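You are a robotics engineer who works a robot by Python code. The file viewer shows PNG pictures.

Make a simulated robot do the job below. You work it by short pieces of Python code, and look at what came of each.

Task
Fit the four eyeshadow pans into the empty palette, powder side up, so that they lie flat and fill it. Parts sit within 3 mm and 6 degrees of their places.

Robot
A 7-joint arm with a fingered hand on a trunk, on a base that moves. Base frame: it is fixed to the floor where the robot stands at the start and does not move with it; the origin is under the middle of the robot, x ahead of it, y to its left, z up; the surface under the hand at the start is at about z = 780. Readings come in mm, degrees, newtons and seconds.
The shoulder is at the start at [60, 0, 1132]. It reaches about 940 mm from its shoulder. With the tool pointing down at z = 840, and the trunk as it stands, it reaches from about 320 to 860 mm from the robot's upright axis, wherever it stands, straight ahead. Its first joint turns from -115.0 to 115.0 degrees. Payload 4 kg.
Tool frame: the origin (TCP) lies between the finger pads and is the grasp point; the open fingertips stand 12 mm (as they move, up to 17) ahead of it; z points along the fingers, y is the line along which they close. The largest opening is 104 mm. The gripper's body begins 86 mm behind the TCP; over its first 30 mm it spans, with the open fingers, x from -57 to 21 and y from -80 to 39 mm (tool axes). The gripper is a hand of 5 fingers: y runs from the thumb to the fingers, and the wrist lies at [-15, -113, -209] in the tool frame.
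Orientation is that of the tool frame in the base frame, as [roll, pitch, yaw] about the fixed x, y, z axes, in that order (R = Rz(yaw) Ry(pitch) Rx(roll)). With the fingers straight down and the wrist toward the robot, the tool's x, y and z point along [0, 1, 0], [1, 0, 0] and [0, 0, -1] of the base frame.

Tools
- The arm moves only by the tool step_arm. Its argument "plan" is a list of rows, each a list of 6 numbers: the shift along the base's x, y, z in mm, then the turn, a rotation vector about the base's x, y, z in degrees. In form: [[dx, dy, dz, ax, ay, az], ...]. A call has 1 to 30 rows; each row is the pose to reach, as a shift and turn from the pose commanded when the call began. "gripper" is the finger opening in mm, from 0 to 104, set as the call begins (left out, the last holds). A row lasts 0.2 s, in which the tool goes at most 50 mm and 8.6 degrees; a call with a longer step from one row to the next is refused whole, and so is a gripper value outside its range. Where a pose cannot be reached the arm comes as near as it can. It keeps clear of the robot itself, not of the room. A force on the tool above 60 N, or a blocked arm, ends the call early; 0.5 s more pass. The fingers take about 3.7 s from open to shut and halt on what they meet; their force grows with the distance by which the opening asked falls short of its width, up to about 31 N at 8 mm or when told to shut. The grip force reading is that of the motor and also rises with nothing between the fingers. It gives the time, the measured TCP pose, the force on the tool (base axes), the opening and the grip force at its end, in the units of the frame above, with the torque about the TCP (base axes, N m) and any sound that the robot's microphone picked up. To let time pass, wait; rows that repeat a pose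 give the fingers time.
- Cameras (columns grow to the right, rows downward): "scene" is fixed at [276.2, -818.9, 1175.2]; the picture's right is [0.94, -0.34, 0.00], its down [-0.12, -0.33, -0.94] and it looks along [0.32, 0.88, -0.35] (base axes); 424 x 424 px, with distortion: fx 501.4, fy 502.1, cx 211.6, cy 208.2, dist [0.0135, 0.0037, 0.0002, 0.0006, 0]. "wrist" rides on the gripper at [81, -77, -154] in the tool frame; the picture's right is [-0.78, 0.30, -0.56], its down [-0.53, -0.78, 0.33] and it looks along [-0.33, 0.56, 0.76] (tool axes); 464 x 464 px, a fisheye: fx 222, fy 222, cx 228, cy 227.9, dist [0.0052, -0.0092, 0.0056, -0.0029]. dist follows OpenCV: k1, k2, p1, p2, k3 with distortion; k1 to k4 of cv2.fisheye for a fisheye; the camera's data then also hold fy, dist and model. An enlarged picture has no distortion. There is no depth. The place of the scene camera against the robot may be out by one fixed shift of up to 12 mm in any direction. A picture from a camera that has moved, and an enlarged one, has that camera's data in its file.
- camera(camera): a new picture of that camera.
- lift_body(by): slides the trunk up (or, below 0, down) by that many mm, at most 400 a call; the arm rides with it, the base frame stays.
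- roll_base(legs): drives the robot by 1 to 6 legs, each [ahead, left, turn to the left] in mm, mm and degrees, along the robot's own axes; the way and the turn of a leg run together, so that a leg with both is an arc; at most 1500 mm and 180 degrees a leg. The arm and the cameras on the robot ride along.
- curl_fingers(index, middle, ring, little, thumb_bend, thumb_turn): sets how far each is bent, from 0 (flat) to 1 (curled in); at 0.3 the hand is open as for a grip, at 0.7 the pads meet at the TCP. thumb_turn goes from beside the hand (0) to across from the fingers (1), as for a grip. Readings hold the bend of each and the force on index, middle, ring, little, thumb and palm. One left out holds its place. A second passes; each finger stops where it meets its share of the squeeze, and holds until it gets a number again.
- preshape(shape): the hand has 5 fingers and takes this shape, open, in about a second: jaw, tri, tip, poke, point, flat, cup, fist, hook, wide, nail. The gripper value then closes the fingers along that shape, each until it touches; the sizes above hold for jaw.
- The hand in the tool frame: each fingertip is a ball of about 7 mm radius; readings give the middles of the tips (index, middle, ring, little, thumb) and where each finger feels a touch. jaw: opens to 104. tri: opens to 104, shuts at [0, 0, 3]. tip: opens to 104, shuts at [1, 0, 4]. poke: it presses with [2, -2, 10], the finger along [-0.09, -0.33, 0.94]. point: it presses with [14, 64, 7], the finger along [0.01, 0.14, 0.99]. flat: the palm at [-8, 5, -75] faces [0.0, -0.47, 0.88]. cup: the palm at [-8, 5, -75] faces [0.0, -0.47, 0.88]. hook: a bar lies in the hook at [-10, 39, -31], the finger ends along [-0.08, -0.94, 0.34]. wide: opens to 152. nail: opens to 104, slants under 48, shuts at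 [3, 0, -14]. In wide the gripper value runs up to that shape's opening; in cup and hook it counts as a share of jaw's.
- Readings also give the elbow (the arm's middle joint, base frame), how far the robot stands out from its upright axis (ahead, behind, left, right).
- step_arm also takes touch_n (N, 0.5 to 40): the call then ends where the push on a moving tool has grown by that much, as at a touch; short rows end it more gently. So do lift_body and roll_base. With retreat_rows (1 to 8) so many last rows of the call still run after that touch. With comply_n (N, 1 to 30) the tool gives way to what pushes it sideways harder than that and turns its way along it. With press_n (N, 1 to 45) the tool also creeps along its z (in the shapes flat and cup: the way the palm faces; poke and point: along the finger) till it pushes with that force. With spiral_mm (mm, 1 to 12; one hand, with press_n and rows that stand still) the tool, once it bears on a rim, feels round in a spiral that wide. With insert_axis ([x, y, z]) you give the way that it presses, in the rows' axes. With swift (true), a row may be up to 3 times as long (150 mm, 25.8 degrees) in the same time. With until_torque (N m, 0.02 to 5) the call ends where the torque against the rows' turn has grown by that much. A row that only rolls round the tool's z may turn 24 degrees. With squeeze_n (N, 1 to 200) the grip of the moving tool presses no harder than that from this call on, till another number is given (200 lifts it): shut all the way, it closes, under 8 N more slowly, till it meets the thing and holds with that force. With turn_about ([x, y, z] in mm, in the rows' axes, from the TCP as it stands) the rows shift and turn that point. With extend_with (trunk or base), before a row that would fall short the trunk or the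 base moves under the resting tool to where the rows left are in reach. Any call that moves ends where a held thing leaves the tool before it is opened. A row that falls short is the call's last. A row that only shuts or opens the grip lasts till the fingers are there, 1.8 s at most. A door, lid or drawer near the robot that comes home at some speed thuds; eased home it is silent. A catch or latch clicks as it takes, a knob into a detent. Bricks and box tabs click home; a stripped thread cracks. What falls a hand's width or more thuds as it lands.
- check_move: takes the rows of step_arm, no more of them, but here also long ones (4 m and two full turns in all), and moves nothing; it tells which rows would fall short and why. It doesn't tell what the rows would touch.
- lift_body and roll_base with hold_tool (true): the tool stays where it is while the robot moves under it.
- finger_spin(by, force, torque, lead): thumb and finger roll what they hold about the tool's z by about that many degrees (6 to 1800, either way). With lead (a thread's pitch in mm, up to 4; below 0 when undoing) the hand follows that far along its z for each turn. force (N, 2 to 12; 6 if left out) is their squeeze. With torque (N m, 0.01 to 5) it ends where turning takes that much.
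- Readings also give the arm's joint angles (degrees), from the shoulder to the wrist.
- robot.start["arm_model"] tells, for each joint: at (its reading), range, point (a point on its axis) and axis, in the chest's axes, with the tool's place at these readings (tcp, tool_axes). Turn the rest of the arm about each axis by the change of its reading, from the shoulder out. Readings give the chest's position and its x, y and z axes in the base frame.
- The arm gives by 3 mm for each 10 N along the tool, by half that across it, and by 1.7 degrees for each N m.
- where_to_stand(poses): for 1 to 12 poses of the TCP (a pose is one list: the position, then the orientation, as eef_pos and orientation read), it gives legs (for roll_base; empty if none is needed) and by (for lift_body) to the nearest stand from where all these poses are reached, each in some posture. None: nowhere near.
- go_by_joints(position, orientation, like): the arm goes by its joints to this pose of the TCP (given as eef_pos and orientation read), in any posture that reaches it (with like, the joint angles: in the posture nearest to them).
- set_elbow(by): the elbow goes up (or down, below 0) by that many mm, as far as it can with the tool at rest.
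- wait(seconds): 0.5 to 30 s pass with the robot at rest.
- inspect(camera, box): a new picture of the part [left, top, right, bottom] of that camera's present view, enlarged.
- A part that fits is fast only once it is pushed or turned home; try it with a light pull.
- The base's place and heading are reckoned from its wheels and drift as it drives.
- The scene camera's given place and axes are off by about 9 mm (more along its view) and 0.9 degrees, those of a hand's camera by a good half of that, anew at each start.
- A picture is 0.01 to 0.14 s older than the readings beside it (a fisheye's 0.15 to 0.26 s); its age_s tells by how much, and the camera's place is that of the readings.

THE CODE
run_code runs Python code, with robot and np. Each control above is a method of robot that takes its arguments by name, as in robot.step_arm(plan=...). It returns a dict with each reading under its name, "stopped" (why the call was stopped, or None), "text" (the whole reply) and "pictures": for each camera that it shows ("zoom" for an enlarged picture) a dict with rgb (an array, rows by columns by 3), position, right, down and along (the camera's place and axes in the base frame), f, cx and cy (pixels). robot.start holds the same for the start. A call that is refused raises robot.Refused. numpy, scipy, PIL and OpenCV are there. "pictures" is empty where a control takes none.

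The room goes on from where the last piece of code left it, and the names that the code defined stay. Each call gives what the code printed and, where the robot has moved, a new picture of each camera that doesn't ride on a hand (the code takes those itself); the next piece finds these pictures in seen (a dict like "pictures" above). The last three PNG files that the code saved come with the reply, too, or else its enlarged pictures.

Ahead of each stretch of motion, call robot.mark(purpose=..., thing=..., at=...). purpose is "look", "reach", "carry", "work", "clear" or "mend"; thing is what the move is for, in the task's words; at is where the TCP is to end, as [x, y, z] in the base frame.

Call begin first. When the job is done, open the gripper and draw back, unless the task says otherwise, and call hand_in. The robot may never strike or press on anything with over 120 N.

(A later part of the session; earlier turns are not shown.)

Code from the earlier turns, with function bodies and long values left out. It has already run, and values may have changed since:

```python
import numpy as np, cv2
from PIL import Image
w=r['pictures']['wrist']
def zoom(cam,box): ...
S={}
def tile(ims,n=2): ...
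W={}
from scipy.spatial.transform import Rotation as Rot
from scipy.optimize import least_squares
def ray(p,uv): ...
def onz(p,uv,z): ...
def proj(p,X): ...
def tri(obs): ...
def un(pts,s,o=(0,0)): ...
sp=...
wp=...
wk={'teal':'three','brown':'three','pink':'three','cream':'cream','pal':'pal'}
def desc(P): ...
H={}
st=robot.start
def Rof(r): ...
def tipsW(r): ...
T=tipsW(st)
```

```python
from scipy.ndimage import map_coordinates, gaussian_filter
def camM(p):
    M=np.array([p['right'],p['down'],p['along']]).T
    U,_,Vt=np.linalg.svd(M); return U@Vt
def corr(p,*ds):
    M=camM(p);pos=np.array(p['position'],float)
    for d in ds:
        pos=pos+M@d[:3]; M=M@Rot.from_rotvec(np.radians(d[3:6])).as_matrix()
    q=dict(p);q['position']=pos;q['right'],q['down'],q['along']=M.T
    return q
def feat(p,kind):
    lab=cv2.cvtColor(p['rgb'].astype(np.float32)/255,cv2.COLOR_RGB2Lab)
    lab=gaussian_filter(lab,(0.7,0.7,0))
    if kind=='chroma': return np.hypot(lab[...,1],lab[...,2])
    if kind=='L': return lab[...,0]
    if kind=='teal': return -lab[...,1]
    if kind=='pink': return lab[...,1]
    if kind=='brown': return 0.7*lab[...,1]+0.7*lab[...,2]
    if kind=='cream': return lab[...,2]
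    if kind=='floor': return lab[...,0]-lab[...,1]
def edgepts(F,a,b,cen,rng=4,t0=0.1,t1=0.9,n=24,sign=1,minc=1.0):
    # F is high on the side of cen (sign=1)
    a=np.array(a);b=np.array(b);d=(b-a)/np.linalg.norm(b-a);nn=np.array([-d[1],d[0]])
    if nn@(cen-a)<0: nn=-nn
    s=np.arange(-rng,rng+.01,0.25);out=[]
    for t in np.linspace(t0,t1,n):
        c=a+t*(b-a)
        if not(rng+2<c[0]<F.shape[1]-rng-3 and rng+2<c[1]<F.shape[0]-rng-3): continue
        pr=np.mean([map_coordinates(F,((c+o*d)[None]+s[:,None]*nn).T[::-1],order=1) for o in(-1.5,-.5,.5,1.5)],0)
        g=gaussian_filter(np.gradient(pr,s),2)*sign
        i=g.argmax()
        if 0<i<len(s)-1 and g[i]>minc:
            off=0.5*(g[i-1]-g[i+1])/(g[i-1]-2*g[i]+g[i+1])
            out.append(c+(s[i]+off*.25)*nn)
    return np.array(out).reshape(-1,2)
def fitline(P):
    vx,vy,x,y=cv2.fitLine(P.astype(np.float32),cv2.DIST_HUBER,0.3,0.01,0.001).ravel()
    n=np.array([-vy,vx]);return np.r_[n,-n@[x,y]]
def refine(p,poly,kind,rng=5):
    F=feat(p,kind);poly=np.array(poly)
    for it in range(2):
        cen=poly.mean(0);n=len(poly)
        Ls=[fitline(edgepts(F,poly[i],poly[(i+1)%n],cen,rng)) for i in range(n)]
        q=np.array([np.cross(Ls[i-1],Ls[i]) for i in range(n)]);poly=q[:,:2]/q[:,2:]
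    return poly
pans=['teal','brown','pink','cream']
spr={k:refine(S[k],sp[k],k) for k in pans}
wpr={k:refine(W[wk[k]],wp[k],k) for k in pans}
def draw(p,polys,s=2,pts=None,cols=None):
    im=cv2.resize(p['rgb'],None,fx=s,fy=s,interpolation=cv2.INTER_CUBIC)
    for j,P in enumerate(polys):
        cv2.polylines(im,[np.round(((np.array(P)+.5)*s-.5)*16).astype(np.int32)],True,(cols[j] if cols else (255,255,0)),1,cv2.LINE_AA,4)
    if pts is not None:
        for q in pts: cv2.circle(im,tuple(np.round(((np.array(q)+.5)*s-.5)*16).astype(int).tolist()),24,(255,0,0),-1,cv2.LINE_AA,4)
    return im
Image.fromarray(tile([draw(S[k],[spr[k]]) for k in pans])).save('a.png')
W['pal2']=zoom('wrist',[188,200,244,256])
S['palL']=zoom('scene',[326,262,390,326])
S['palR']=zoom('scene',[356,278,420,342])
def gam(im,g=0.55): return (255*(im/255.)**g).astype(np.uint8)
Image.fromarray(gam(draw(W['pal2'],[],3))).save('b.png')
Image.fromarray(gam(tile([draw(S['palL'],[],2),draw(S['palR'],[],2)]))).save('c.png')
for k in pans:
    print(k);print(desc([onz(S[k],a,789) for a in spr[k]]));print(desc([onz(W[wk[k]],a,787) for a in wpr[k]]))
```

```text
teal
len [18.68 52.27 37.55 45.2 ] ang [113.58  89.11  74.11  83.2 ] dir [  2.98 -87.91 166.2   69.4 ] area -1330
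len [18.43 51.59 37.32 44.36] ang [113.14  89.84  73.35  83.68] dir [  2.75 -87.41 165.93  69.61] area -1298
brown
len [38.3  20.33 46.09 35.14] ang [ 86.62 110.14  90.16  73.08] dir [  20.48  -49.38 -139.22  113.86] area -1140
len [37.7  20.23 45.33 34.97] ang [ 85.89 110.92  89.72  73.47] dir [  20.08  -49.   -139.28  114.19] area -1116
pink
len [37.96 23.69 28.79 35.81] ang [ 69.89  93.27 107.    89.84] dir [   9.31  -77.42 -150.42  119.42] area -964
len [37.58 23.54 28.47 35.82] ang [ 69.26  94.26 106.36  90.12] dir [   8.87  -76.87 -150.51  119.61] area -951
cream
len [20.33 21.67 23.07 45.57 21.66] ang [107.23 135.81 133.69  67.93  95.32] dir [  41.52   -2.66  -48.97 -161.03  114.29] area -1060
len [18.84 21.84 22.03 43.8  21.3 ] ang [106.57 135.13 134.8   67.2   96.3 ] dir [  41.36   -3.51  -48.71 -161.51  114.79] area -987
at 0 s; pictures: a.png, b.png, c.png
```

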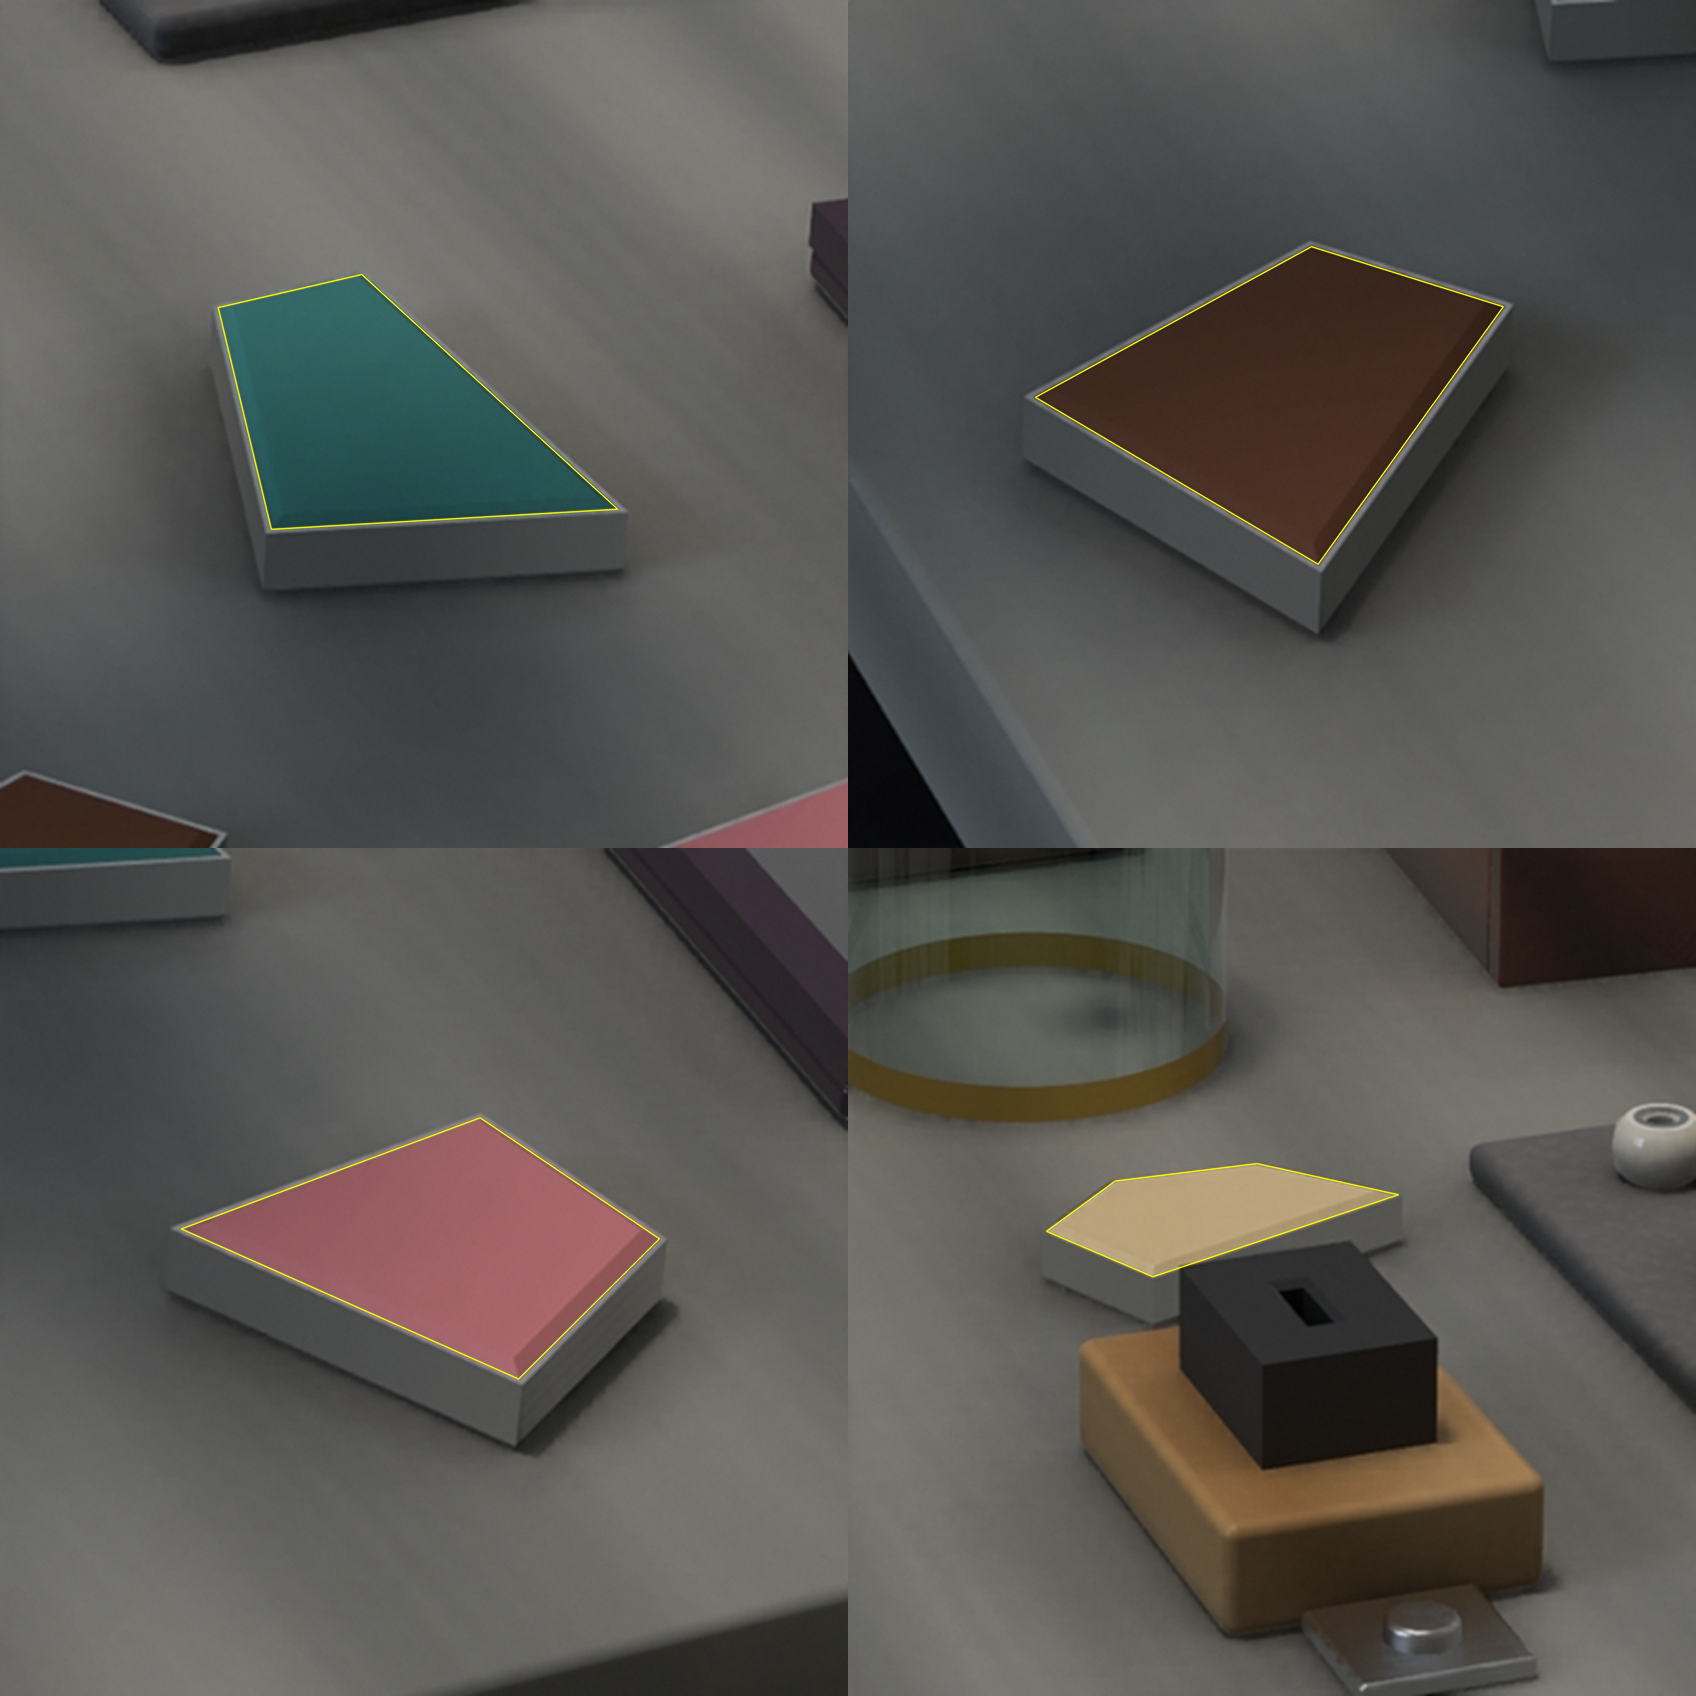

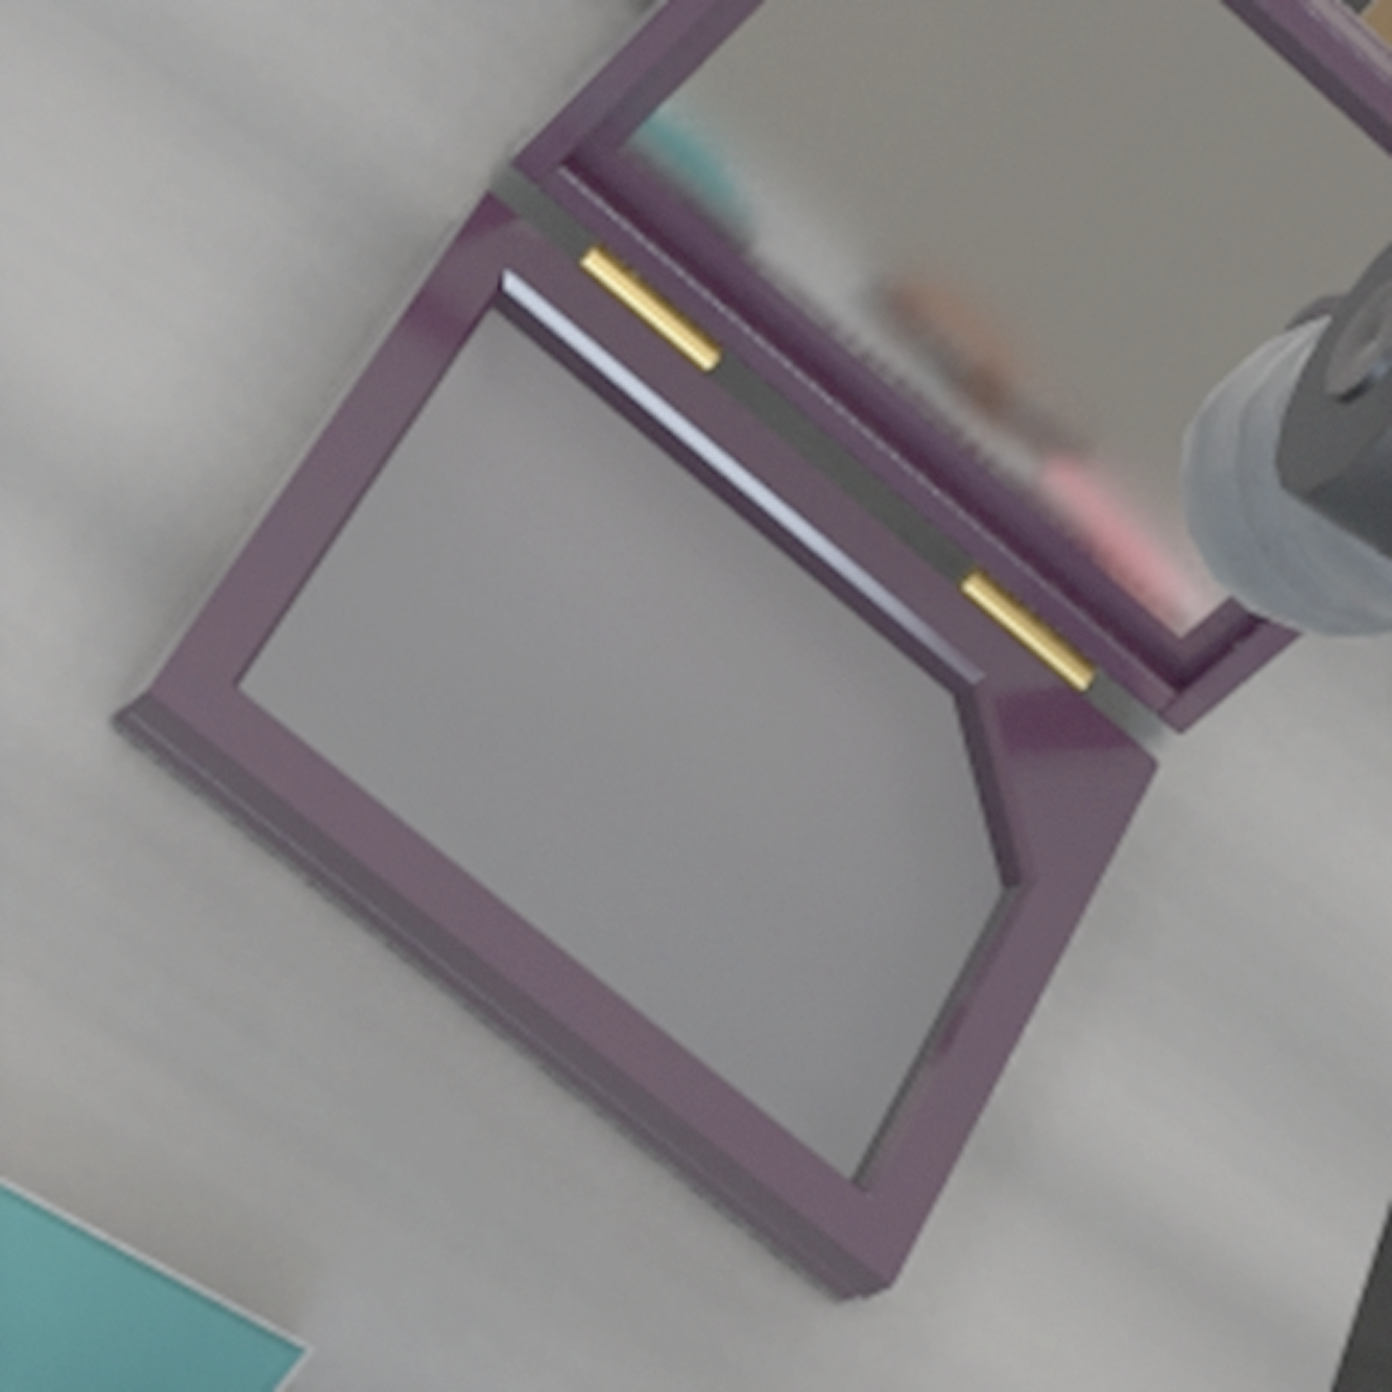

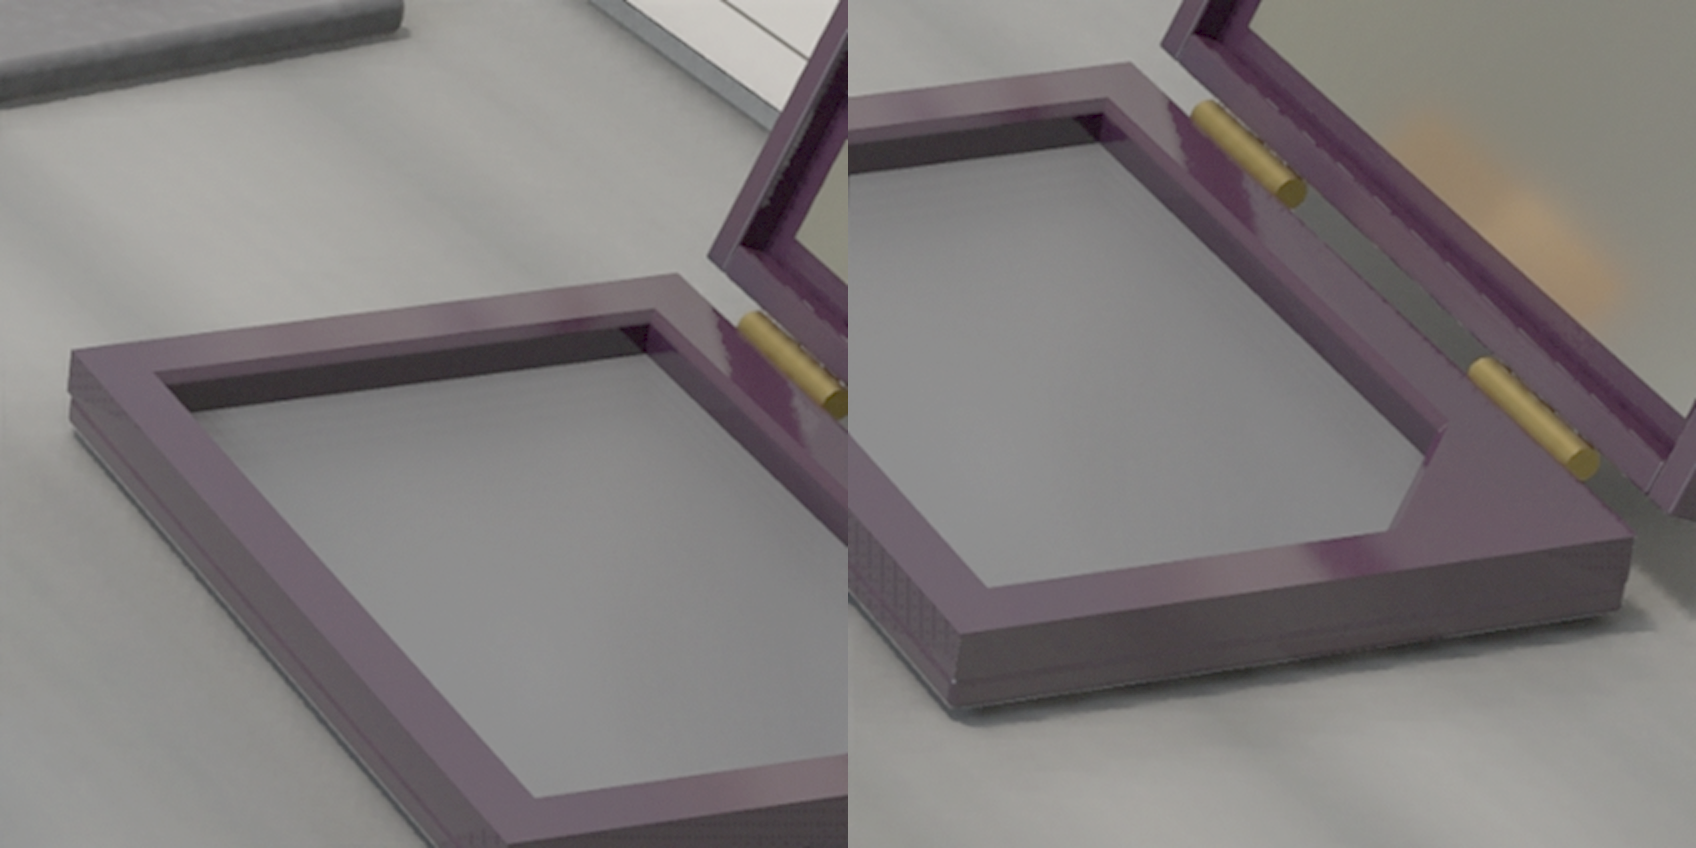

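```python
def offs(P,d):
    # offset a clockwise polygon outward by d
    P=np.array(P,float);E=np.roll(P,-1,0)-P;E/=np.linalg.norm(E,axis=1)[:,None]
    N=np.c_[-E[:,1],E[:,0]];Nm=np.roll(N,1,0)
    return P+d*(N+Nm)/(1+np.sum(N*Nm,1))[:,None]
def R2(a): a=np.radians(a);return np.array([[np.cos(a),-np.sin(a)],[np.sin(a),np.cos(a)]])
def wz(P,z): P=np.atleast_2d(P);return np.c_[P,np.full(len(P),z)]
PAR={'ds':np.array([-15.,0,0,0,0,0]),'dw':np.zeros(6),'zt':np.array([781.]),'hp':np.array([7.]),
 'palpose':np.array([648.,-345,-6.7]),'paldim':np.array([61.,84,16,1,1,8,4,9])} # W,L,cut,ch,chv,rim,zfloor,ztop
for k in pans: PAR[k]=np.array([onz(W[wk[k]],a,787)[:2] for a in wpr[k]]).ravel()
def palmodel(P,key='palpose'):
    Wd,L,c,ch,chv,wr,zf,zt=P['paldim'];z0=P['zt'][0]
    I=np.array([[0,L],[Wd,L],[Wd,c],[Wd-c,0],[0,0]]);O=offs([[0,L],[Wd,L],[Wd,0],[0,0]],wr)
    f=lambda Q,z: wz(Q@R2(P[key][2]).T+P[key][:2],z0+z)
    return {'floor':f(I,zf),'wall':f(I,zt-chv),'cham':f(offs(I,ch),zt),'outer':f(O,zt),'outerb':f(O,0)}
def model(P):
    m=palmodel(P)
    for k in pans:
        Q=P[k].reshape(-1,2)
        m[k]=wz(Q,P['zt'][0]+P['hp'][0]);m[k+'_o']=wz(offs(Q,P['rim'][0]),P['zt'][0]+P['hp'][0]);m[k+'_b']=wz(offs(Q,P['rim'][0]),P['zt'][0])
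    return m
PAR['rim']=np.array([0.5])
PRI={'ds':(np.zeros(6),np.array([12,12,14,.7,.7,.7])),'dw':(np.zeros(6),np.array([4,4,5,.4,.4,.4]))}
def addframe(n):
    PAR[n]=np.zeros(6);PRI[n]=(np.zeros(6),np.array([.3,.3,.3,.08,.08,.08]))
addframe('f0')
def cam(P,p,fr):
    return corr(p,P['ds']) if fr=='s' else (corr(p,P['dw'],P[fr]) if fr in P else corr(p,P['dw']))
PT=[];ED=[];FX=[]   # point obs, edge obs, fixed 3D point obs
for k in pans:
    for i in range(len(spr[k])):
        PT.append(('s',S[k],k,i,spr[k][i],1.2 if k=='cream' else .5));PT.append(('f0',W[wk[k]],k,i,wpr[k][i],.4))
        PT.append(('s',S[k],k+'_o',i,sp[k][i],1.))
for k,i,uv,o in [('teal',2,(624,570),(0,0)),('teal',3,(263,590),(0,0)),('brown',0,(1024,460),(848,0)),('brown',3,(1318,633),(848,0)),('pink',0,(167,1289),(0,848)),('pink',3,(516,1446),(0,848)),('pink',2,(662,1299),(0,848)),('cream',0,(1043,1278),(848,848)),('cream',4,(1152,1324),(848,848))]:
    PT.append(('s',S[k],k+'_b',i,un(uv,2,o),.8))
for k,i,uv in [('outer',0,(72,351)),('outer',1,(678,273)),('cham',1,(656,309)),('wall',1,(650,323)),('floor',1,(647,352)),('wall',0,(155,373))]: PT.append(('s',S['palL'],k,i,un(uv,2),.8))
for k,i,uv in [('outer',1,(1130,63)),('cham',1,(1109,98)),('wall',1,(1104,113)),('floor',1,(1101,141)),('outer',3,(962,633)),('outer',2,(1633,537)),('cham',2,(1453,420))]: PT.append(('s',S['palR'],k,i,un(uv,2,(848,0)),.8))
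for k,i,uv in [('outer',0,(148,692)),('outer',1,(488,191)),('outer',2,(1158,764)),('outer',3,(893,1284)),('floor',1,(493,309)),('floor',2,(953,700)),('floor',3,(1003,885)),('cham',1,(505,268)),('cham',2,(987,678)),('wall',2,(972,686)),('wall',3,(1021,880))]: PT.append(('f0',W['pal2'],k,i,un(uv,3),.8))
FX+= [('s',H['s_t'],T[4],un((352,678),2),4),('s',H['s_f'],T[1],un((1318-848,703),2),4),('s',H['s_f'],T[2],un((1397-848,692),2),4),('s',H['s_f'],T[0],un((1236-848,662),2),6)]
FX+= [('w',H['w_t'],T[4],un((352,528),2),6),('w',H['w_f'],T[1],un((1198-928,557),2),4),('w',H['w_f'],T[2],un((1348-928,630),2),4),('w',H['w_f'],T[0],un((1070-928,458),2),5)]
def BA(free=None,verbose=True):
    free=free or list(PAR)
    sz=np.cumsum([0]+[len(PAR[k]) for k in free])
    def unp(x):
        P=dict(PAR)
        for i,k in enumerate(free):P[k]=x[sz[i]:sz[i+1]]
        return P
    def res(x,split=False):
        P=unp(x);m=model(P);cc={}
        def C(p,fr):
            if (id(p),fr) not in cc: cc[id(p),fr]=cam(P,p,fr)
            return cc[id(p),fr]
        r1=[(proj(C(p,fr),m[k][i])-uv)/s for fr,p,k,i,uv,s in PT]
        r2=[(proj(C(p,fr),X)-uv)/s for fr,p,X,uv,s in FX]
        r3=[np.zeros(1)]
        for fr,p,k,i,pts,s in ED:
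            a,b=proj(C(p,fr),m[k][[i,(i+1)%len(m[k])]]);d=(b-a)/np.linalg.norm(b-a)
            r3.append((pts-a)@np.array([-d[1],d[0]])/s)
        r4=[(P[k]-mu)/s for k,(mu,s) in PRI.items()]
        rr=[np.concatenate(r) for r in(r1,r2,r3,r4)]
        return rr if split else np.concatenate(rr)
    o=least_squares(res,np.concatenate([PAR[k] for k in free]),loss='soft_l1',f_scale=1.5,x_scale='jac',max_nfev=40)
    PAR.update(unp(o.x));sd=np.sqrt(np.diag(np.linalg.pinv(o.jac.T@o.jac)))
    if verbose:
        print('rms',[round(float(np.sqrt(np.mean(r**2))),2) for r in res(o.x,True)])
        for i,k in enumerate(free):
            if k not in pans: print(k,PAR[k],'+-',sd[sz[i]:sz[i+1]])
import time
t=time.time();BA();print(time.time()-t)
m=model(PAR)
for k in pans: print(k,m[k+'_o'][:,:2].ravel());print(desc(m[k+'_o']))
```

```text
rms [0.99, 0.38, 0.0, 0.57]
ds [-15.48  -3.39   2.67  -0.39  -0.41   0.2 ] +- [3.31 1.01 3.7  0.05 0.28 0.12]
dw [-3.37 -4.46 -4.38 -0.11 -0.23 -0.1 ] +- [0.78 1.03 1.31 0.21 0.17 0.24]
zt [782.46] +- [1.85]
hp [7.09] +- [0.09]
palpose [ 646.39 -339.05   -6.74] +- [1.3  1.29 0.31]
paldim [59.86 83.4  15.8   1.41  1.02  7.68  5.12  9.94] +- [0.57 0.66 0.22 0.25 0.25 0.23 0.29 0.18]
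rim [0.54] +- [0.04]
f0 [-0.04  0.06 -0.04 -0.02 -0.01 -0.  ] +- [0.3  0.3  0.3  0.08 0.08 0.08]
3.3317959308624268
teal [ 577.8  -240.02  597.01 -239.05  599.53 -291.79  562.12 -282.43]
len [19.23 52.8  38.56 45.22] ang [113.17  89.85  73.22  83.76] dir [  2.88 -87.27 165.95  69.71] area -1374
brown [ 483.42 -325.59  519.72 -312.17  533.58 -328.16  498.38 -358.57]
len [38.7  21.16 46.51 36.21] ang [ 85.89 110.62  89.91  73.58] dir [  20.29  -49.09 -139.18  114.4 ] area -1191
pink [ 560.97 -346.19  599.11 -340.07  604.68 -363.76  579.26 -378.19]
len [38.62 24.33 29.23 36.86] ang [ 69.36  94.13 106.35  90.16] dir [   9.11  -76.77 -150.41  119.75] area -1007
cream [536.05  -1.21 550.74  11.75 572.78  10.36 588.15  -6.98 545.31 -21.27]
len [19.59 22.09 23.17 45.16 22.08] ang [106.65 134.98 135.14  66.9   96.33] dir [  41.43   -3.6   -48.45 -161.56  114.78] area -1056
at 0 s; pictures: none, as the robot has not moved
```

```python
def centroid(P):
    P=np.array(P)[:,:2];Q=np.roll(P,-1,0);c=P[:,0]*Q[:,1]-Q[:,0]*P[:,1]
    return ((P+Q)*c[:,None]).sum(0)/(3*c.sum())
def sdist(Q,i,X):
    a=Q[i];b=Q[(i+1)%len(Q)];d=(b-a)/np.linalg.norm(b-a);return (X-a)@np.array([-d[1],d[0]])  # outward +
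WALL=[('teal',0,3),('teal',1,4),('pink',2,4),('pink',3,0),('brown',1,0),('brown',2,1),('cream',0,1),('cream',1,2),('cream',2,3)]
ADJ=[('teal',2,'pink',1),('teal',3,'cream',3),('pink',0,'brown',0),('brown',3,'cream',4),('teal',2,'brown',3)]
def layout():
    m=model(PAR);Wd,L,c=PAR['paldim'][:3];I=np.array([[0,L],[Wd,L],[Wd,c],[Wd-c,0],[0,0]])
    SH={k:m[k+'_o'][:,:2]-centroid(m[k+'_o']) for k in pans}
    def pl(x): return {k:SH[k]@R2(x[3*i+2]).T+x[3*i:3*i+2] for i,k in enumerate(pans)}
    def res(x):
        Q=pl(x);r=[]
        for k,e,w in WALL: r+=list(-sdist(I,w,Q[k][[e,(e+1)%len(Q[k])]])-x[12])
        for k,e,k2,e2 in ADJ: r+=list(sdist(Q[k],e,Q[k2][[e2,(e2+1)%len(Q[k2])]])-x[13])
        return np.array(r)
    o=least_squares(res,[15,25,177,45,60,49,15,68,-120,43,20,-131,.5,1])
    print('gaps',o.x[12:],'res',o.fun)
    return {k:o.x[3*i:3*i+3] for i,k in enumerate(pans)},pl(o.x),I
LAY,LQ,WELL=layout()
for k in pans: print(k,LAY[k],LQ[k].ravel(),'turn',LAY[k][2]+PAR['palpose'][2])
cs=lambda p:cam(PAR,p,'s');cw=lambda p,f='f0':cam(PAR,p,f)
def topal(X): X=np.array(X);return np.r_[(X[:2]-PAR['palpose'][:2])@R2(PAR['palpose'][2]),X[2]-PAR['zt'][0]]
for n,a,b in [('lid top',(994,41),(497,94)),('lid bot',(708,588),(274,327))]:
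    X,e=tri([(cs(S['pal']),un(a,3)),(cw(W['pal']),un(b,2))]);print(n,X,e,topal(X))
print('poster foot',onz(cw(W['pal']),un((345,245),2),782.5),onz(cw(W['pal']),un((10,0),2),782.5))
for n,a,b in [('black1',(885,950),(630,598)),('black2',(1014,931),(696,526)),('wood',(815,1008),(549,622))]:
    X,e=tri([(cs(S['cream']),un(a,1.5,(636,636))),(cw(W['cream']),un(b,2))]);print(n,X,e)
for n,b,z in [('tab',(486,556),784),('tab2',(549,491),784),('mat',(520,260),786),('dome',(246,215),782),('dome',(200,288),782),('dome',(100,318),782),('wood2',(667,494),800)]: print(n,onz(cw(W['cream']),un(b,2),z))
W['dome']=zoom('wrist',[25,135,105,215]);S['dome']=zoom('scene',[165,160,315,310])
W['post']=zoom('wrist',[225,110,335,220])
Image.fromarray(draw(W['dome'],[])).save('a.png');Image.fromarray(draw(S['dome'],[])).save('b.png')
im=np.full((950,750,3),255,np.uint8)
col={'teal':(0,150,150),'pink':(240,130,150),'brown':(120,60,30),'cream':(220,190,120)}
f=lambda Q:np.round(np.c_[60+Q[:,0]*10,900-Q[:,1]*10]).astype(np.int32)
cv2.polylines(im,[f(WELL)],True,(0,0,0),1)
for k in pans: cv2.fillPoly(im,[f(LQ[k])],col[k]);cv2.circle(im,tuple(f(LAY[k][None,:2])[0].tolist()),4,(0,0,0),-1)
Image.fromarray(im).save('c.png')
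```

```text
gaps [0.47 0.74] res [-0.02 -0.11  0.09 -0.03  0.03  0.1  -0.08 -0.08 -0.   -0.    0.    0.08  0.02  0.02  0.05  0.06 -0.03 -0.08 -0.07 -0.13  0.01  0.08  0.04  0.04 -0.06 -0.01
  0.09  0.  ]
teal [ 14.67  26.77 177.4 ] [19.79  0.45  0.56  0.36  0.44 53.16 37.38 42.11] turn 170.66104080274155
brown [45.51 60.34 49.09] [24.6  46.71 38.23 82.93 59.39 82.93 59.32 36.42] turn 42.351823303838586
pink [  16.44   67.66 -119.74] [37.43 83.01 23.82 46.87  0.5  53.78  0.57 83.01] turn -126.47762362761407
cream [  42.25   19.41 -131.42] [59.37 35.64 59.38 16.06 43.75  0.44 20.59  0.39 38.22 41.97] turn -138.15577420749543
lid top [ 756.66 -259.89  863.93] [np.float64(0.6609852552601616), np.float64(0.660985255260061)] [100.23  91.55  81.47]
lid bot [ 727.39 -257.36  794.84] [np.float64(0.10321865875714832), np.float64(0.10321865875710254)] [70.87 90.63 12.38]
poster foot [ 769.09 -267.43  782.5 ] [ 769.45 -173.22  782.5 ]
black1 [532.72 -66.55 812.78] [np.float64(0.181146430190318), np.float64(0.18114643019032345)]
black2 [556.59 -67.01 812.81] [np.float64(0.29103906650161243), np.float64(0.29103906650159383)]
wood [523.69 -54.1  797.44] [np.float64(0.5100644356931043), np.float64(0.5100644356932642)]
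tab [534.27 -31.25 784.  ]
tab2 [556.45 -31.28 784.  ]
mat [606.2   10.31 786.  ]
dome [580.45  57.97 782.  ]
dome [558.72  51.9  782.  ]
dome [540.87  59.54 782.  ]
wood2 [564.93 -54.85 800.  ]
at 0 s; pictures: a.png, b.png, c.png
```

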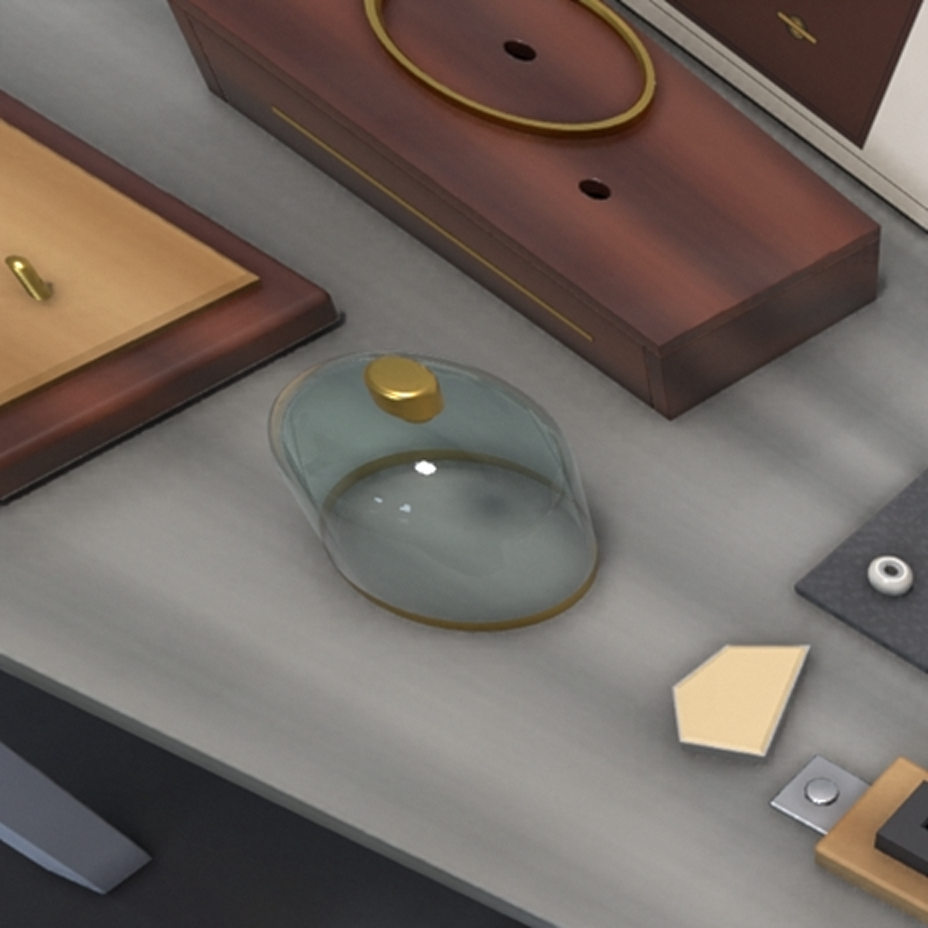

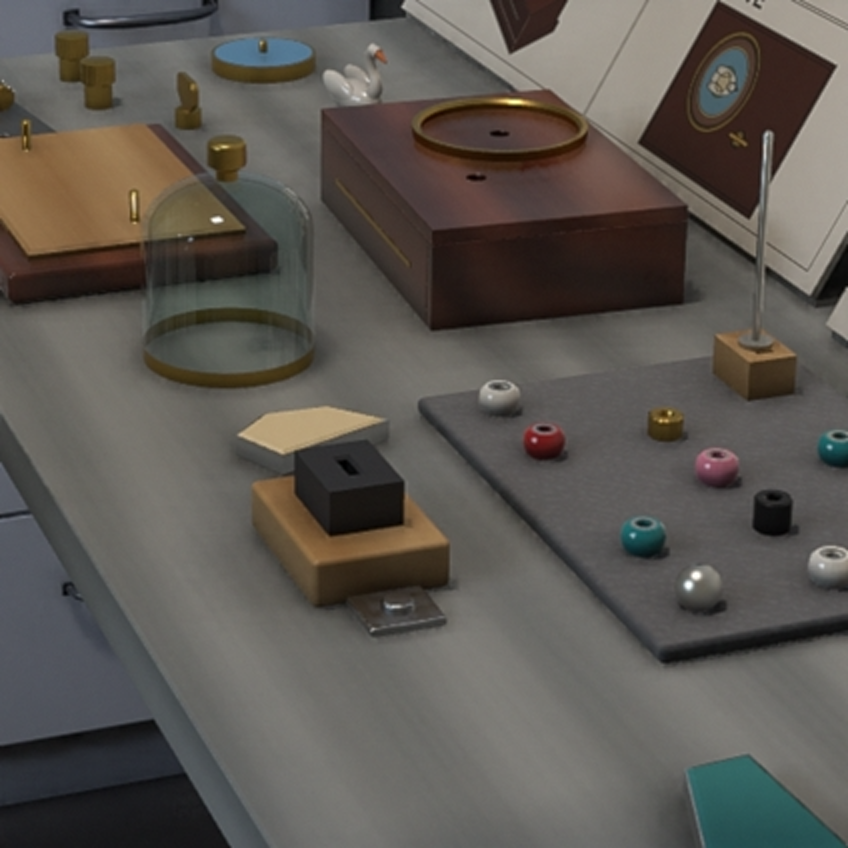

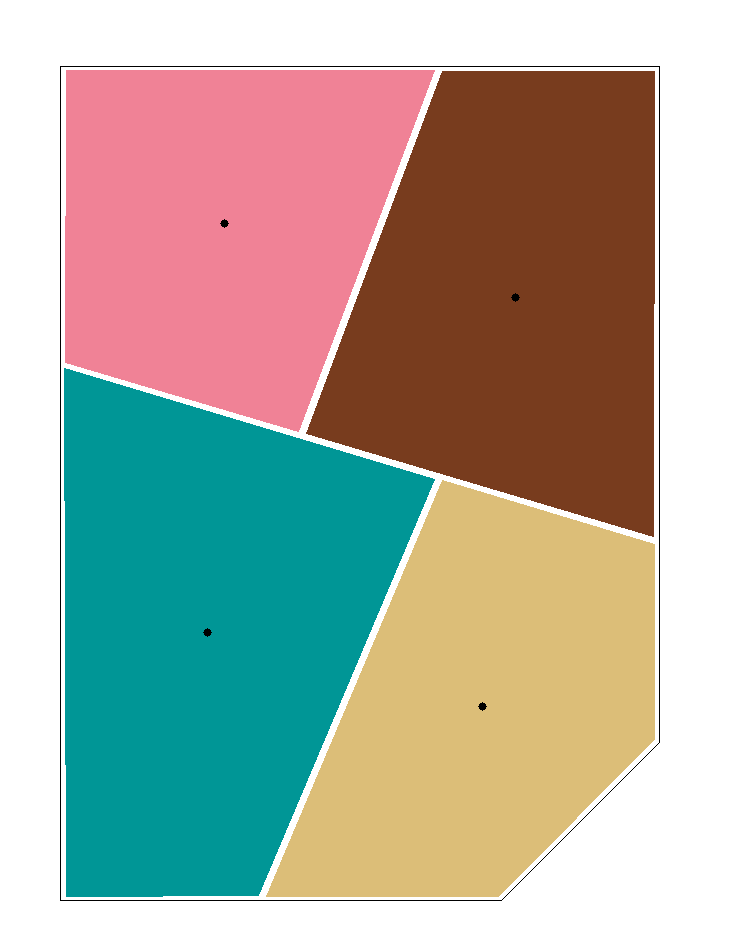

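```python
def fray(p,uv):
    K=np.array([[p['f'],0,p['cx']],[0,p['fy'],p['cy']],[0,0,1.]])
    x=(np.array(uv,float)-[p['cx'],p['cy']])/p['f'];td=np.linalg.norm(x);th=td;k=p['dist']
    for _ in range(20): th=td/(1+k[0]*th**2+k[1]*th**4+k[2]*th**6+k[3]*th**8)
    return np.sin(th)*(x[0]*p['right']+x[1]*p['down'])/td+np.cos(th)*p['along']
def fonz(p,uv,z): d=fray(p,uv);return p['position']+d*(z-p['position'][2])/d[2]
w0=w
for n,uv,z in [('door',(522,690),0),('door',(490,810),0),('door',(448,885),0),('thing',(310,898),0),('thing2',(425,912),0),('leg',(278,620),0),('leg2',(42,458),0),('tablecorner',(425,648),782),('edge',(200,528),782),('edge r',(480,535),782)]: print(n,fonz(cw(w0),un(uv,2),z))
def Rpsi(psi,tilt=0):
    # tool y along psi, z down; tilt about tool y (positive: hand leans to tool +x)
    return (Rot.from_euler('xyz',[180,0,90+psi],degrees=True)*Rot.from_euler('y',-tilt,degrees=True)).as_matrix()
def eul(R): return Rot.from_matrix(R).as_euler('xyz',degrees=True)
def palW(uv): return np.array(uv)@R2(PAR['palpose'][2]).T+PAR['palpose'][:2]
m=model(PAR)
seq=[('brown',32.6,75,12),('cream',97.5,-40.7,0),('teal',-95.7,75,0),('pink',109.5,-17,0)]
poses=[]
for k,a,b,tl in seq:
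    poses.append(list(centroid(m[k+'_o']))+[795]+list(eul(Rpsi(a,tl))));poses.append(list(palW(LAY[k][:2]))+[803]+list(eul(Rpsi(b,tl))))
print(np.array(poses))
print(robot.where_to_stand(poses=np.array(poses).tolist())['text'])
AM=robot.start['arm_model']
def fk(q):
    R=np.eye(3);t=np.zeros(3);pts=[]
    for i in range(7):
        p=np.array(AM['point'][i]);pts.append(R@p+t)
        Ri=Rot.from_rotvec(np.radians(q[i]-AM['at'][i])*np.array(AM['axis'][i])).as_matrix()
        t=t+R@(p-Ri@p);R=R@Ri
    return R@np.array(AM['tcp'])+t,R@np.array(AM['tool_axes']).T,np.array(pts)
def ik(p,R,q0,chest):
    def f(q):
        a,b,_=fk(q);return np.r_[a+chest-p,300*Rot.from_matrix(b@R.T).as_rotvec(),0.01*(q-q0),0.02*q[2]]
    o=least_squares(f,q0);return o.x,np.abs(o.fun[:6]).max()
for ch in [(100,-200,1132),(120,-120,1132)]:
    ch=np.array(ch,float);q=np.array(AM['at']);p0=np.array(AM['tcp'])+ch;ps0=0;t0=0
    print(ch)
    for j,po in enumerate(poses):
        ps=seq[j//2][1+j%2];tl=seq[j//2][3]
        for s in np.linspace(0,1,8)[1:]:
            q,e=ik(p0+(np.array(po[:3])-p0)*s,Rpsi(ps0+(ps-ps0)*s,t0+(tl-t0)*s),q,ch)
        p0=np.array(po[:3]);ps0=ps;t0=tl;print(seq[j//2][0],ps,q,round(e,1))
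Image.fromarray(gam(draw(zoom('wrist',[80,300,280,463]),[]))).save('a.png')
```

```text
door [  599.7  -1237.02     0.  ]
door [  139.97 -1261.05     0.  ]
door [ -176.36 -1200.53     0.  ]
thing [-292.59 -743.73    0.  ]
thing2 [ -299.96 -1152.19     0.  ]
leg [ 499.02 -360.48    0.  ]
leg2 [507.97 438.42   0.  ]
tablecorner [ 471.01 -384.35  782.  ]
edge [ 471.02 -111.75  782.  ]
edge r [ 632.81 -406.28  782.  ]
[[ 507.42 -332.46  795.    180.     12.    122.6 ]
 [ 698.66 -284.46  803.    180.     12.    165.  ]
 [ 559.56   -3.32  795.    180.      0.   -172.5 ]
 [ 690.62 -324.72  803.    180.      0.     49.3 ]
 [ 584.11 -266.07  795.    180.      0.     -5.7 ]
 [ 664.1  -314.19  803.    180.      0.    165.  ]
 [ 584.72 -356.8   795.    180.      0.   -160.5 ]
 [ 670.65 -273.78  803.   -180.      0.     73.  ]]
legs: [[150.0, -150.0, 0.0]]
by: 0.0
[ 100. -200. 1132.]
brown 32.6 [  34.02   51.11   -1.54  125.78  123.75   37.73 -194.2 ] 0.0
brown 75 [  20.22   62.65   -1.39   81.24   59.7    47.07 -146.45] 0.0
cream 97.5 [ -10.62   57.07    0.89   98.48   63.08   41.46 -141.41] 0.0
cream -40.7 [ -13.06   60.41  -27.35   98.63  205.82    4.11 -160.87] 0.0
teal -95.7 [-11.67  56.34  -6.36 101.46 131.96 -43.09 -34.88] 0.0
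teal 75 [  22.98   64.87   -3.08   75.47 -131.89  -58.05   47.44] 0.0
pink 109.5 [  28.33   66.17   -0.2    74.26 -154.57  -70.76   26.81] 0.0
pink -17 [ -3.66  54.65 -13.82 106.23  -5.72 -16.1   22.2 ] 0.0
[ 120. -120. 1132.]
brown 32.6 [  48.65   51.91   -0.31  119.01  102.51   35.95 -185.04] 0.0
brown 75 [  29.4    64.32   -0.89   77.1    53.09   52.56 -147.61] 0.0
cream 97.5 [   0.12   55.26    1.18  104.25   58.92   42.98 -149.09] 0.0
cream -40.7 [   3.46   58.18  -19.73   98.79  191.66    8.11 -160.59] 0.0
teal -95.7 [-17.12  59.07 -26.16 105.73 147.11 -27.25 -51.86] 0.0
teal 75 [  31.71   67.28   -2.55   69.68 -137.63  -63.85   45.66] 0.0
pink 109.5 [  36.4    69.18   -0.21   67.04 -159.63  -76.69   23.35] 0.0
pink -17 [ 10.92  54.13 -10.43 106.32 -21.85 -18.49  25.85] 0.0
at 0 s; pictures: scene, a.png
```

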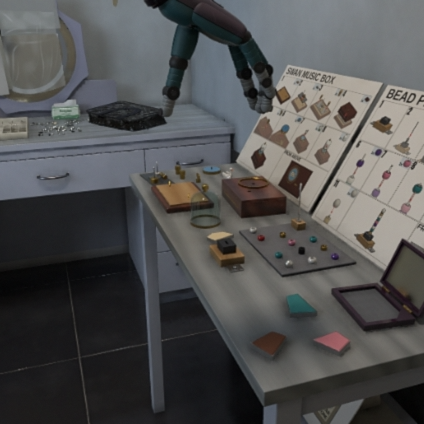

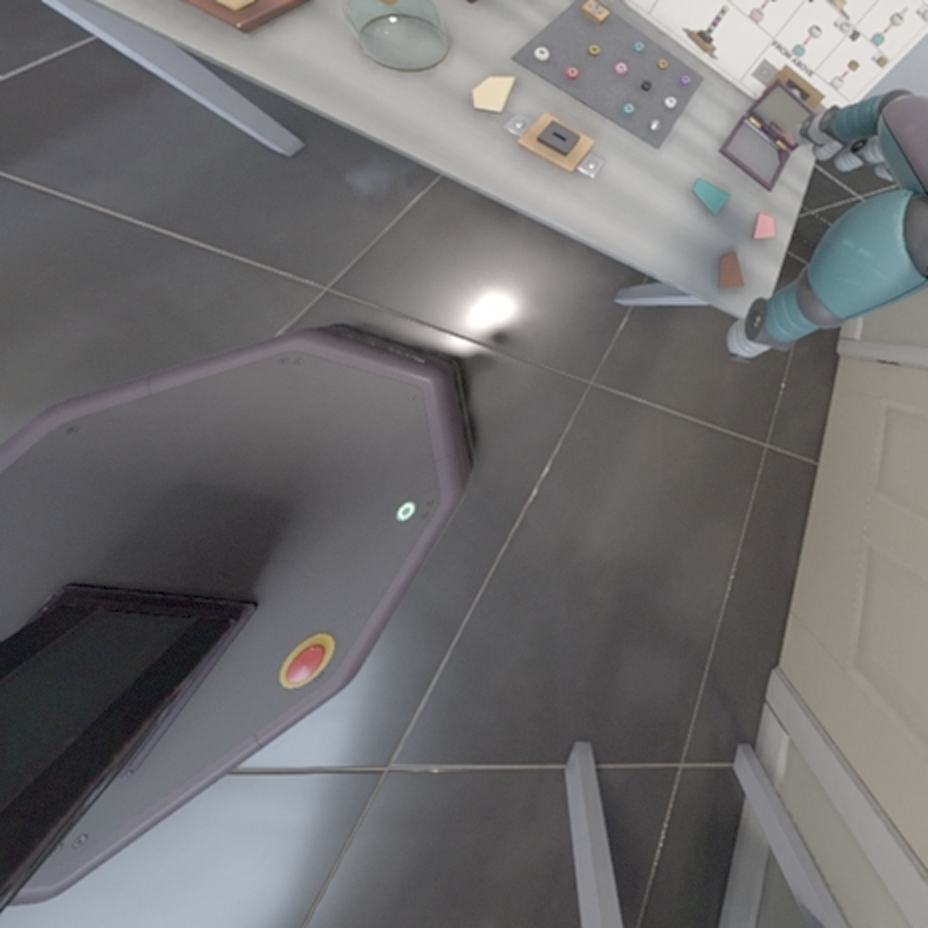

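```python
def ik(p,R,q0,chest,w3=0.3):
    def f(q):
        a,b,_=fk(q);return np.r_[a+chest-p,300*Rot.from_matrix(b@R.T).as_rotvec(),0.002*(q-q0),w3*q[2]]
    o=least_squares(f,q0);return o.x,np.abs(o.fun[:6]).max()
for ch in [(100,-200,1132),(130,-220,1132),(100,-200,1250)]:
    ch=np.array(ch,float)
    p0=np.array(poses[0][:3]);ps0=32.6;t0=12
    q,e=ik(p0,Rpsi(ps0,t0),np.array([34,51,0,125,-56,-38,-14.]),ch)
    print(ch,q)
    for j,po in enumerate(poses):
        if j==0: continue
        ps=seq[j//2][1+j%2];tl=seq[j//2][3];qs=[]
        for s in np.linspace(0,1,12)[1:]:
            q,e=ik(p0+(np.array(po[:3])-p0)*s+[0,0,70*np.sin(np.pi*s)],Rpsi(ps0+(ps-ps0)*s,t0+(tl-t0)*s),q,ch);qs.append(q)
        qs=np.array(qs)
        p0=np.array(po[:3]);ps0=ps;t0=tl;print(seq[j//2][0],ps,q,round(e,1),'min|q6|',np.abs(qs[:,5]).min().round(1))
```

```text
[ 100. -200. 1132.] [ 35.52  51.09  -0.   125.77 -56.04 -36.75 -15.23]
brown 75 [  21.15   62.63   -0.     81.25 -121.68  -46.35   34.15] 0.0 min|q6| 32.7
cream 97.5 [ -11.33   57.06    0.     98.49 -116.14  -41.99   38.22] 0.0 min|q6| 42.0
cream -40.7 [  8.12  55.98  -0.    98.62  70.49 -20.1  -42.3 ] 0.0 min|q6| 13.4
teal -95.7 [ -6.52  56.1    0.   101.45 125.74 -46.42 -31.06] 0.0 min|q6| 22.7
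teal 75 [  24.91   64.82   -0.     75.47 -134.92  -56.78   48.86] 0.0 min|q6| 14.7
pink 109.5 [  28.45   66.17   -0.     74.26 -154.76  -70.71   26.92] 0.0 min|q6| 59.5
pink -17 [  7.85  53.52  -0.   106.23  18.82 -17.22 -10.71] 0.0 min|q6| 15.5
[ 130. -220. 1132.] [ 35.78  51.05  -0.   131.68 -50.38 -40.28 -22.8 ]
brown 75 [  20.22   59.43   -0.     89.49 -116.74  -43.44   28.26] 0.0 min|q6| 33.3
cream 97.5 [ -14.86   55.46    0.    103.51 -109.84  -39.39   34.2 ] 0.0 min|q6| 39.4
cream -40.7 [  5.94  53.85  -0.   105.16  63.01 -22.64 -32.11] 0.0 min|q6| 17.2
teal -95.7 [ -9.88  54.5    0.   106.78 125.28 -45.22 -25.88] 0.0 min|q6| 24.5
teal 75 [  24.29   61.25   -0.     84.32 -131.9   -52.88   44.49] 0.0 min|q6| 18.0
pink 109.5 [  28.08   62.57   -0.     83.25 -153.6   -65.75   24.61] 0.0 min|q6| 55.6
pink -17 [  5.42  51.79  -0.   112.39  19.08 -21.65  -8.53] 0.0 min|q6| 19.7
[ 100. -200. 1250.] [ 35.53  73.47  -0.   113.77 -46.38 -43.29 -27.82]
brown 75 [  21.15   79.39   -0.     70.98 -115.95  -43.22   26.07] 0.0 min|q6| 34.7
cream 97.5 [ -11.33   75.25    0.     88.14 -107.6   -39.06   27.01] 0.0 min|q6| 39.1
cream -40.7 [  8.12  74.08  -0.    88.71  52.63 -24.05 -23.06] 0.0 min|q6| 23.9
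teal -95.7 [ -6.53  74.62   0.    91.06 118.68 -42.08 -21.21] 0.0 min|q6| 25.7
teal 75 [  24.92   81.33   -0.     64.96 -131.83  -52.66   43.52] 0.0 min|q6| 26.4
pink 109.5 [  28.45   82.82   -0.     63.17 -153.79  -65.7    24.32] 0.0 min|q6| 54.7
pink -17 [  7.85  72.55  -0.    96.15  12.65 -25.85  -4.1 ] 0.0 min|q6| 25.2
at 0 s; pictures: none, as the robot has not moved
```

```python
robot.mark(purpose='reach',thing='brown eyeshadow pan',at=[507,-332,795])
r=robot.roll_base(legs=[[120,-220,0]]);print(r['text'])
r=robot.preshape(shape='tip');print(r['text'])
LAST=r
w=robot.camera(camera='wrist')['pictures']['wrist']
Image.fromarray(draw(w,[])).save('a.png')
s=robot.camera(camera='scene')['pictures']['scene'];print(s['position'],s['right'])
```

```text
time: 2.2
eef_pos: [589.0, -444.2, 1072.0]
orientation: [-179.9, 0.0, 90.0]
force: [0.0, -0.8, -0.5]
wrist_torque: [0.01, -0.01, -0.01]
finger_gap: 103.8
grip_force: 0.0
shape: jaw
bend: [0.3, 0.3, 0.3, 0.3, 0.3, 0.97]
finger forces: [0.1, 0.0, 0.0, 0.1, 0.0, 0.0]
fingertips: [[6.0, 57.9, 3.1], [-11.6, 58.7, 4.5], [-28.0, 58.4, 0.5], [-43.2, 56.9, -19.6], [0.8, -58.8, 2.0]]
joint angles: [38.0, 14.4, -1.9, 108.3, 42.9, 35.2, -70.7]
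elbow: [247.9, -268.4, 1471.4]
trunk travel left (down, up): [-712.0, 278.0]
robot x, y, heading: [123.0, -215.1, -0.3]
stands out: [544.0, 276.0, 276.0, 300.0]
chest position: [122.0, -215.3, 1131.8]
chest axes: [[1.0, -0.0008, -0.001], [0.0008, 1.0, 0.0002], [0.001, -0.0002, 1.0]]
time: 3.1
eef_pos: [588.9, -444.2, 1072.2]
orientation: [-179.9, 0.1, 89.9]
force: [0.7, 0.0, -0.8]
wrist_torque: [-0.03, 0.02, -0.01]
finger_gap: 97.7
grip_force: 0.1
shape: tip
bend: [0.31, 0.92, 0.92, 0.92, 0.3, 0.97]
finger forces: [0.0, 0.0, 0.0, 0.1, 0.0, 0.1]
fingertips: [[-0.6, 57.9, 1.8], [-8.8, -2.9, -45.3], [-26.2, -7.8, -50.7], [-36.6, -9.2, -56.1], [0.8, -58.8, 2.0]]
joint angles: [38.0, 14.3, -1.9, 108.3, 43.0, 35.1, -70.7]
elbow: [247.9, -268.4, 1471.4]
trunk travel left (down, up): [-712.0, 278.0]
robot x, y, heading: [123.1, -215.3, -0.3]
stands out: [535.0, 276.0, 276.0, 300.0]
chest position: [122.0, -215.4, 1131.8]
chest axes: [[1.0, -0.0008, -0.0009], [0.0008, 1.0, 0.0001], [0.0009, -0.0001, 1.0]]
[ 276.2 -818.9 1175.2] [ 0.94 -0.34  0.  ]
at 4 s; pictures: scene, a.png
```

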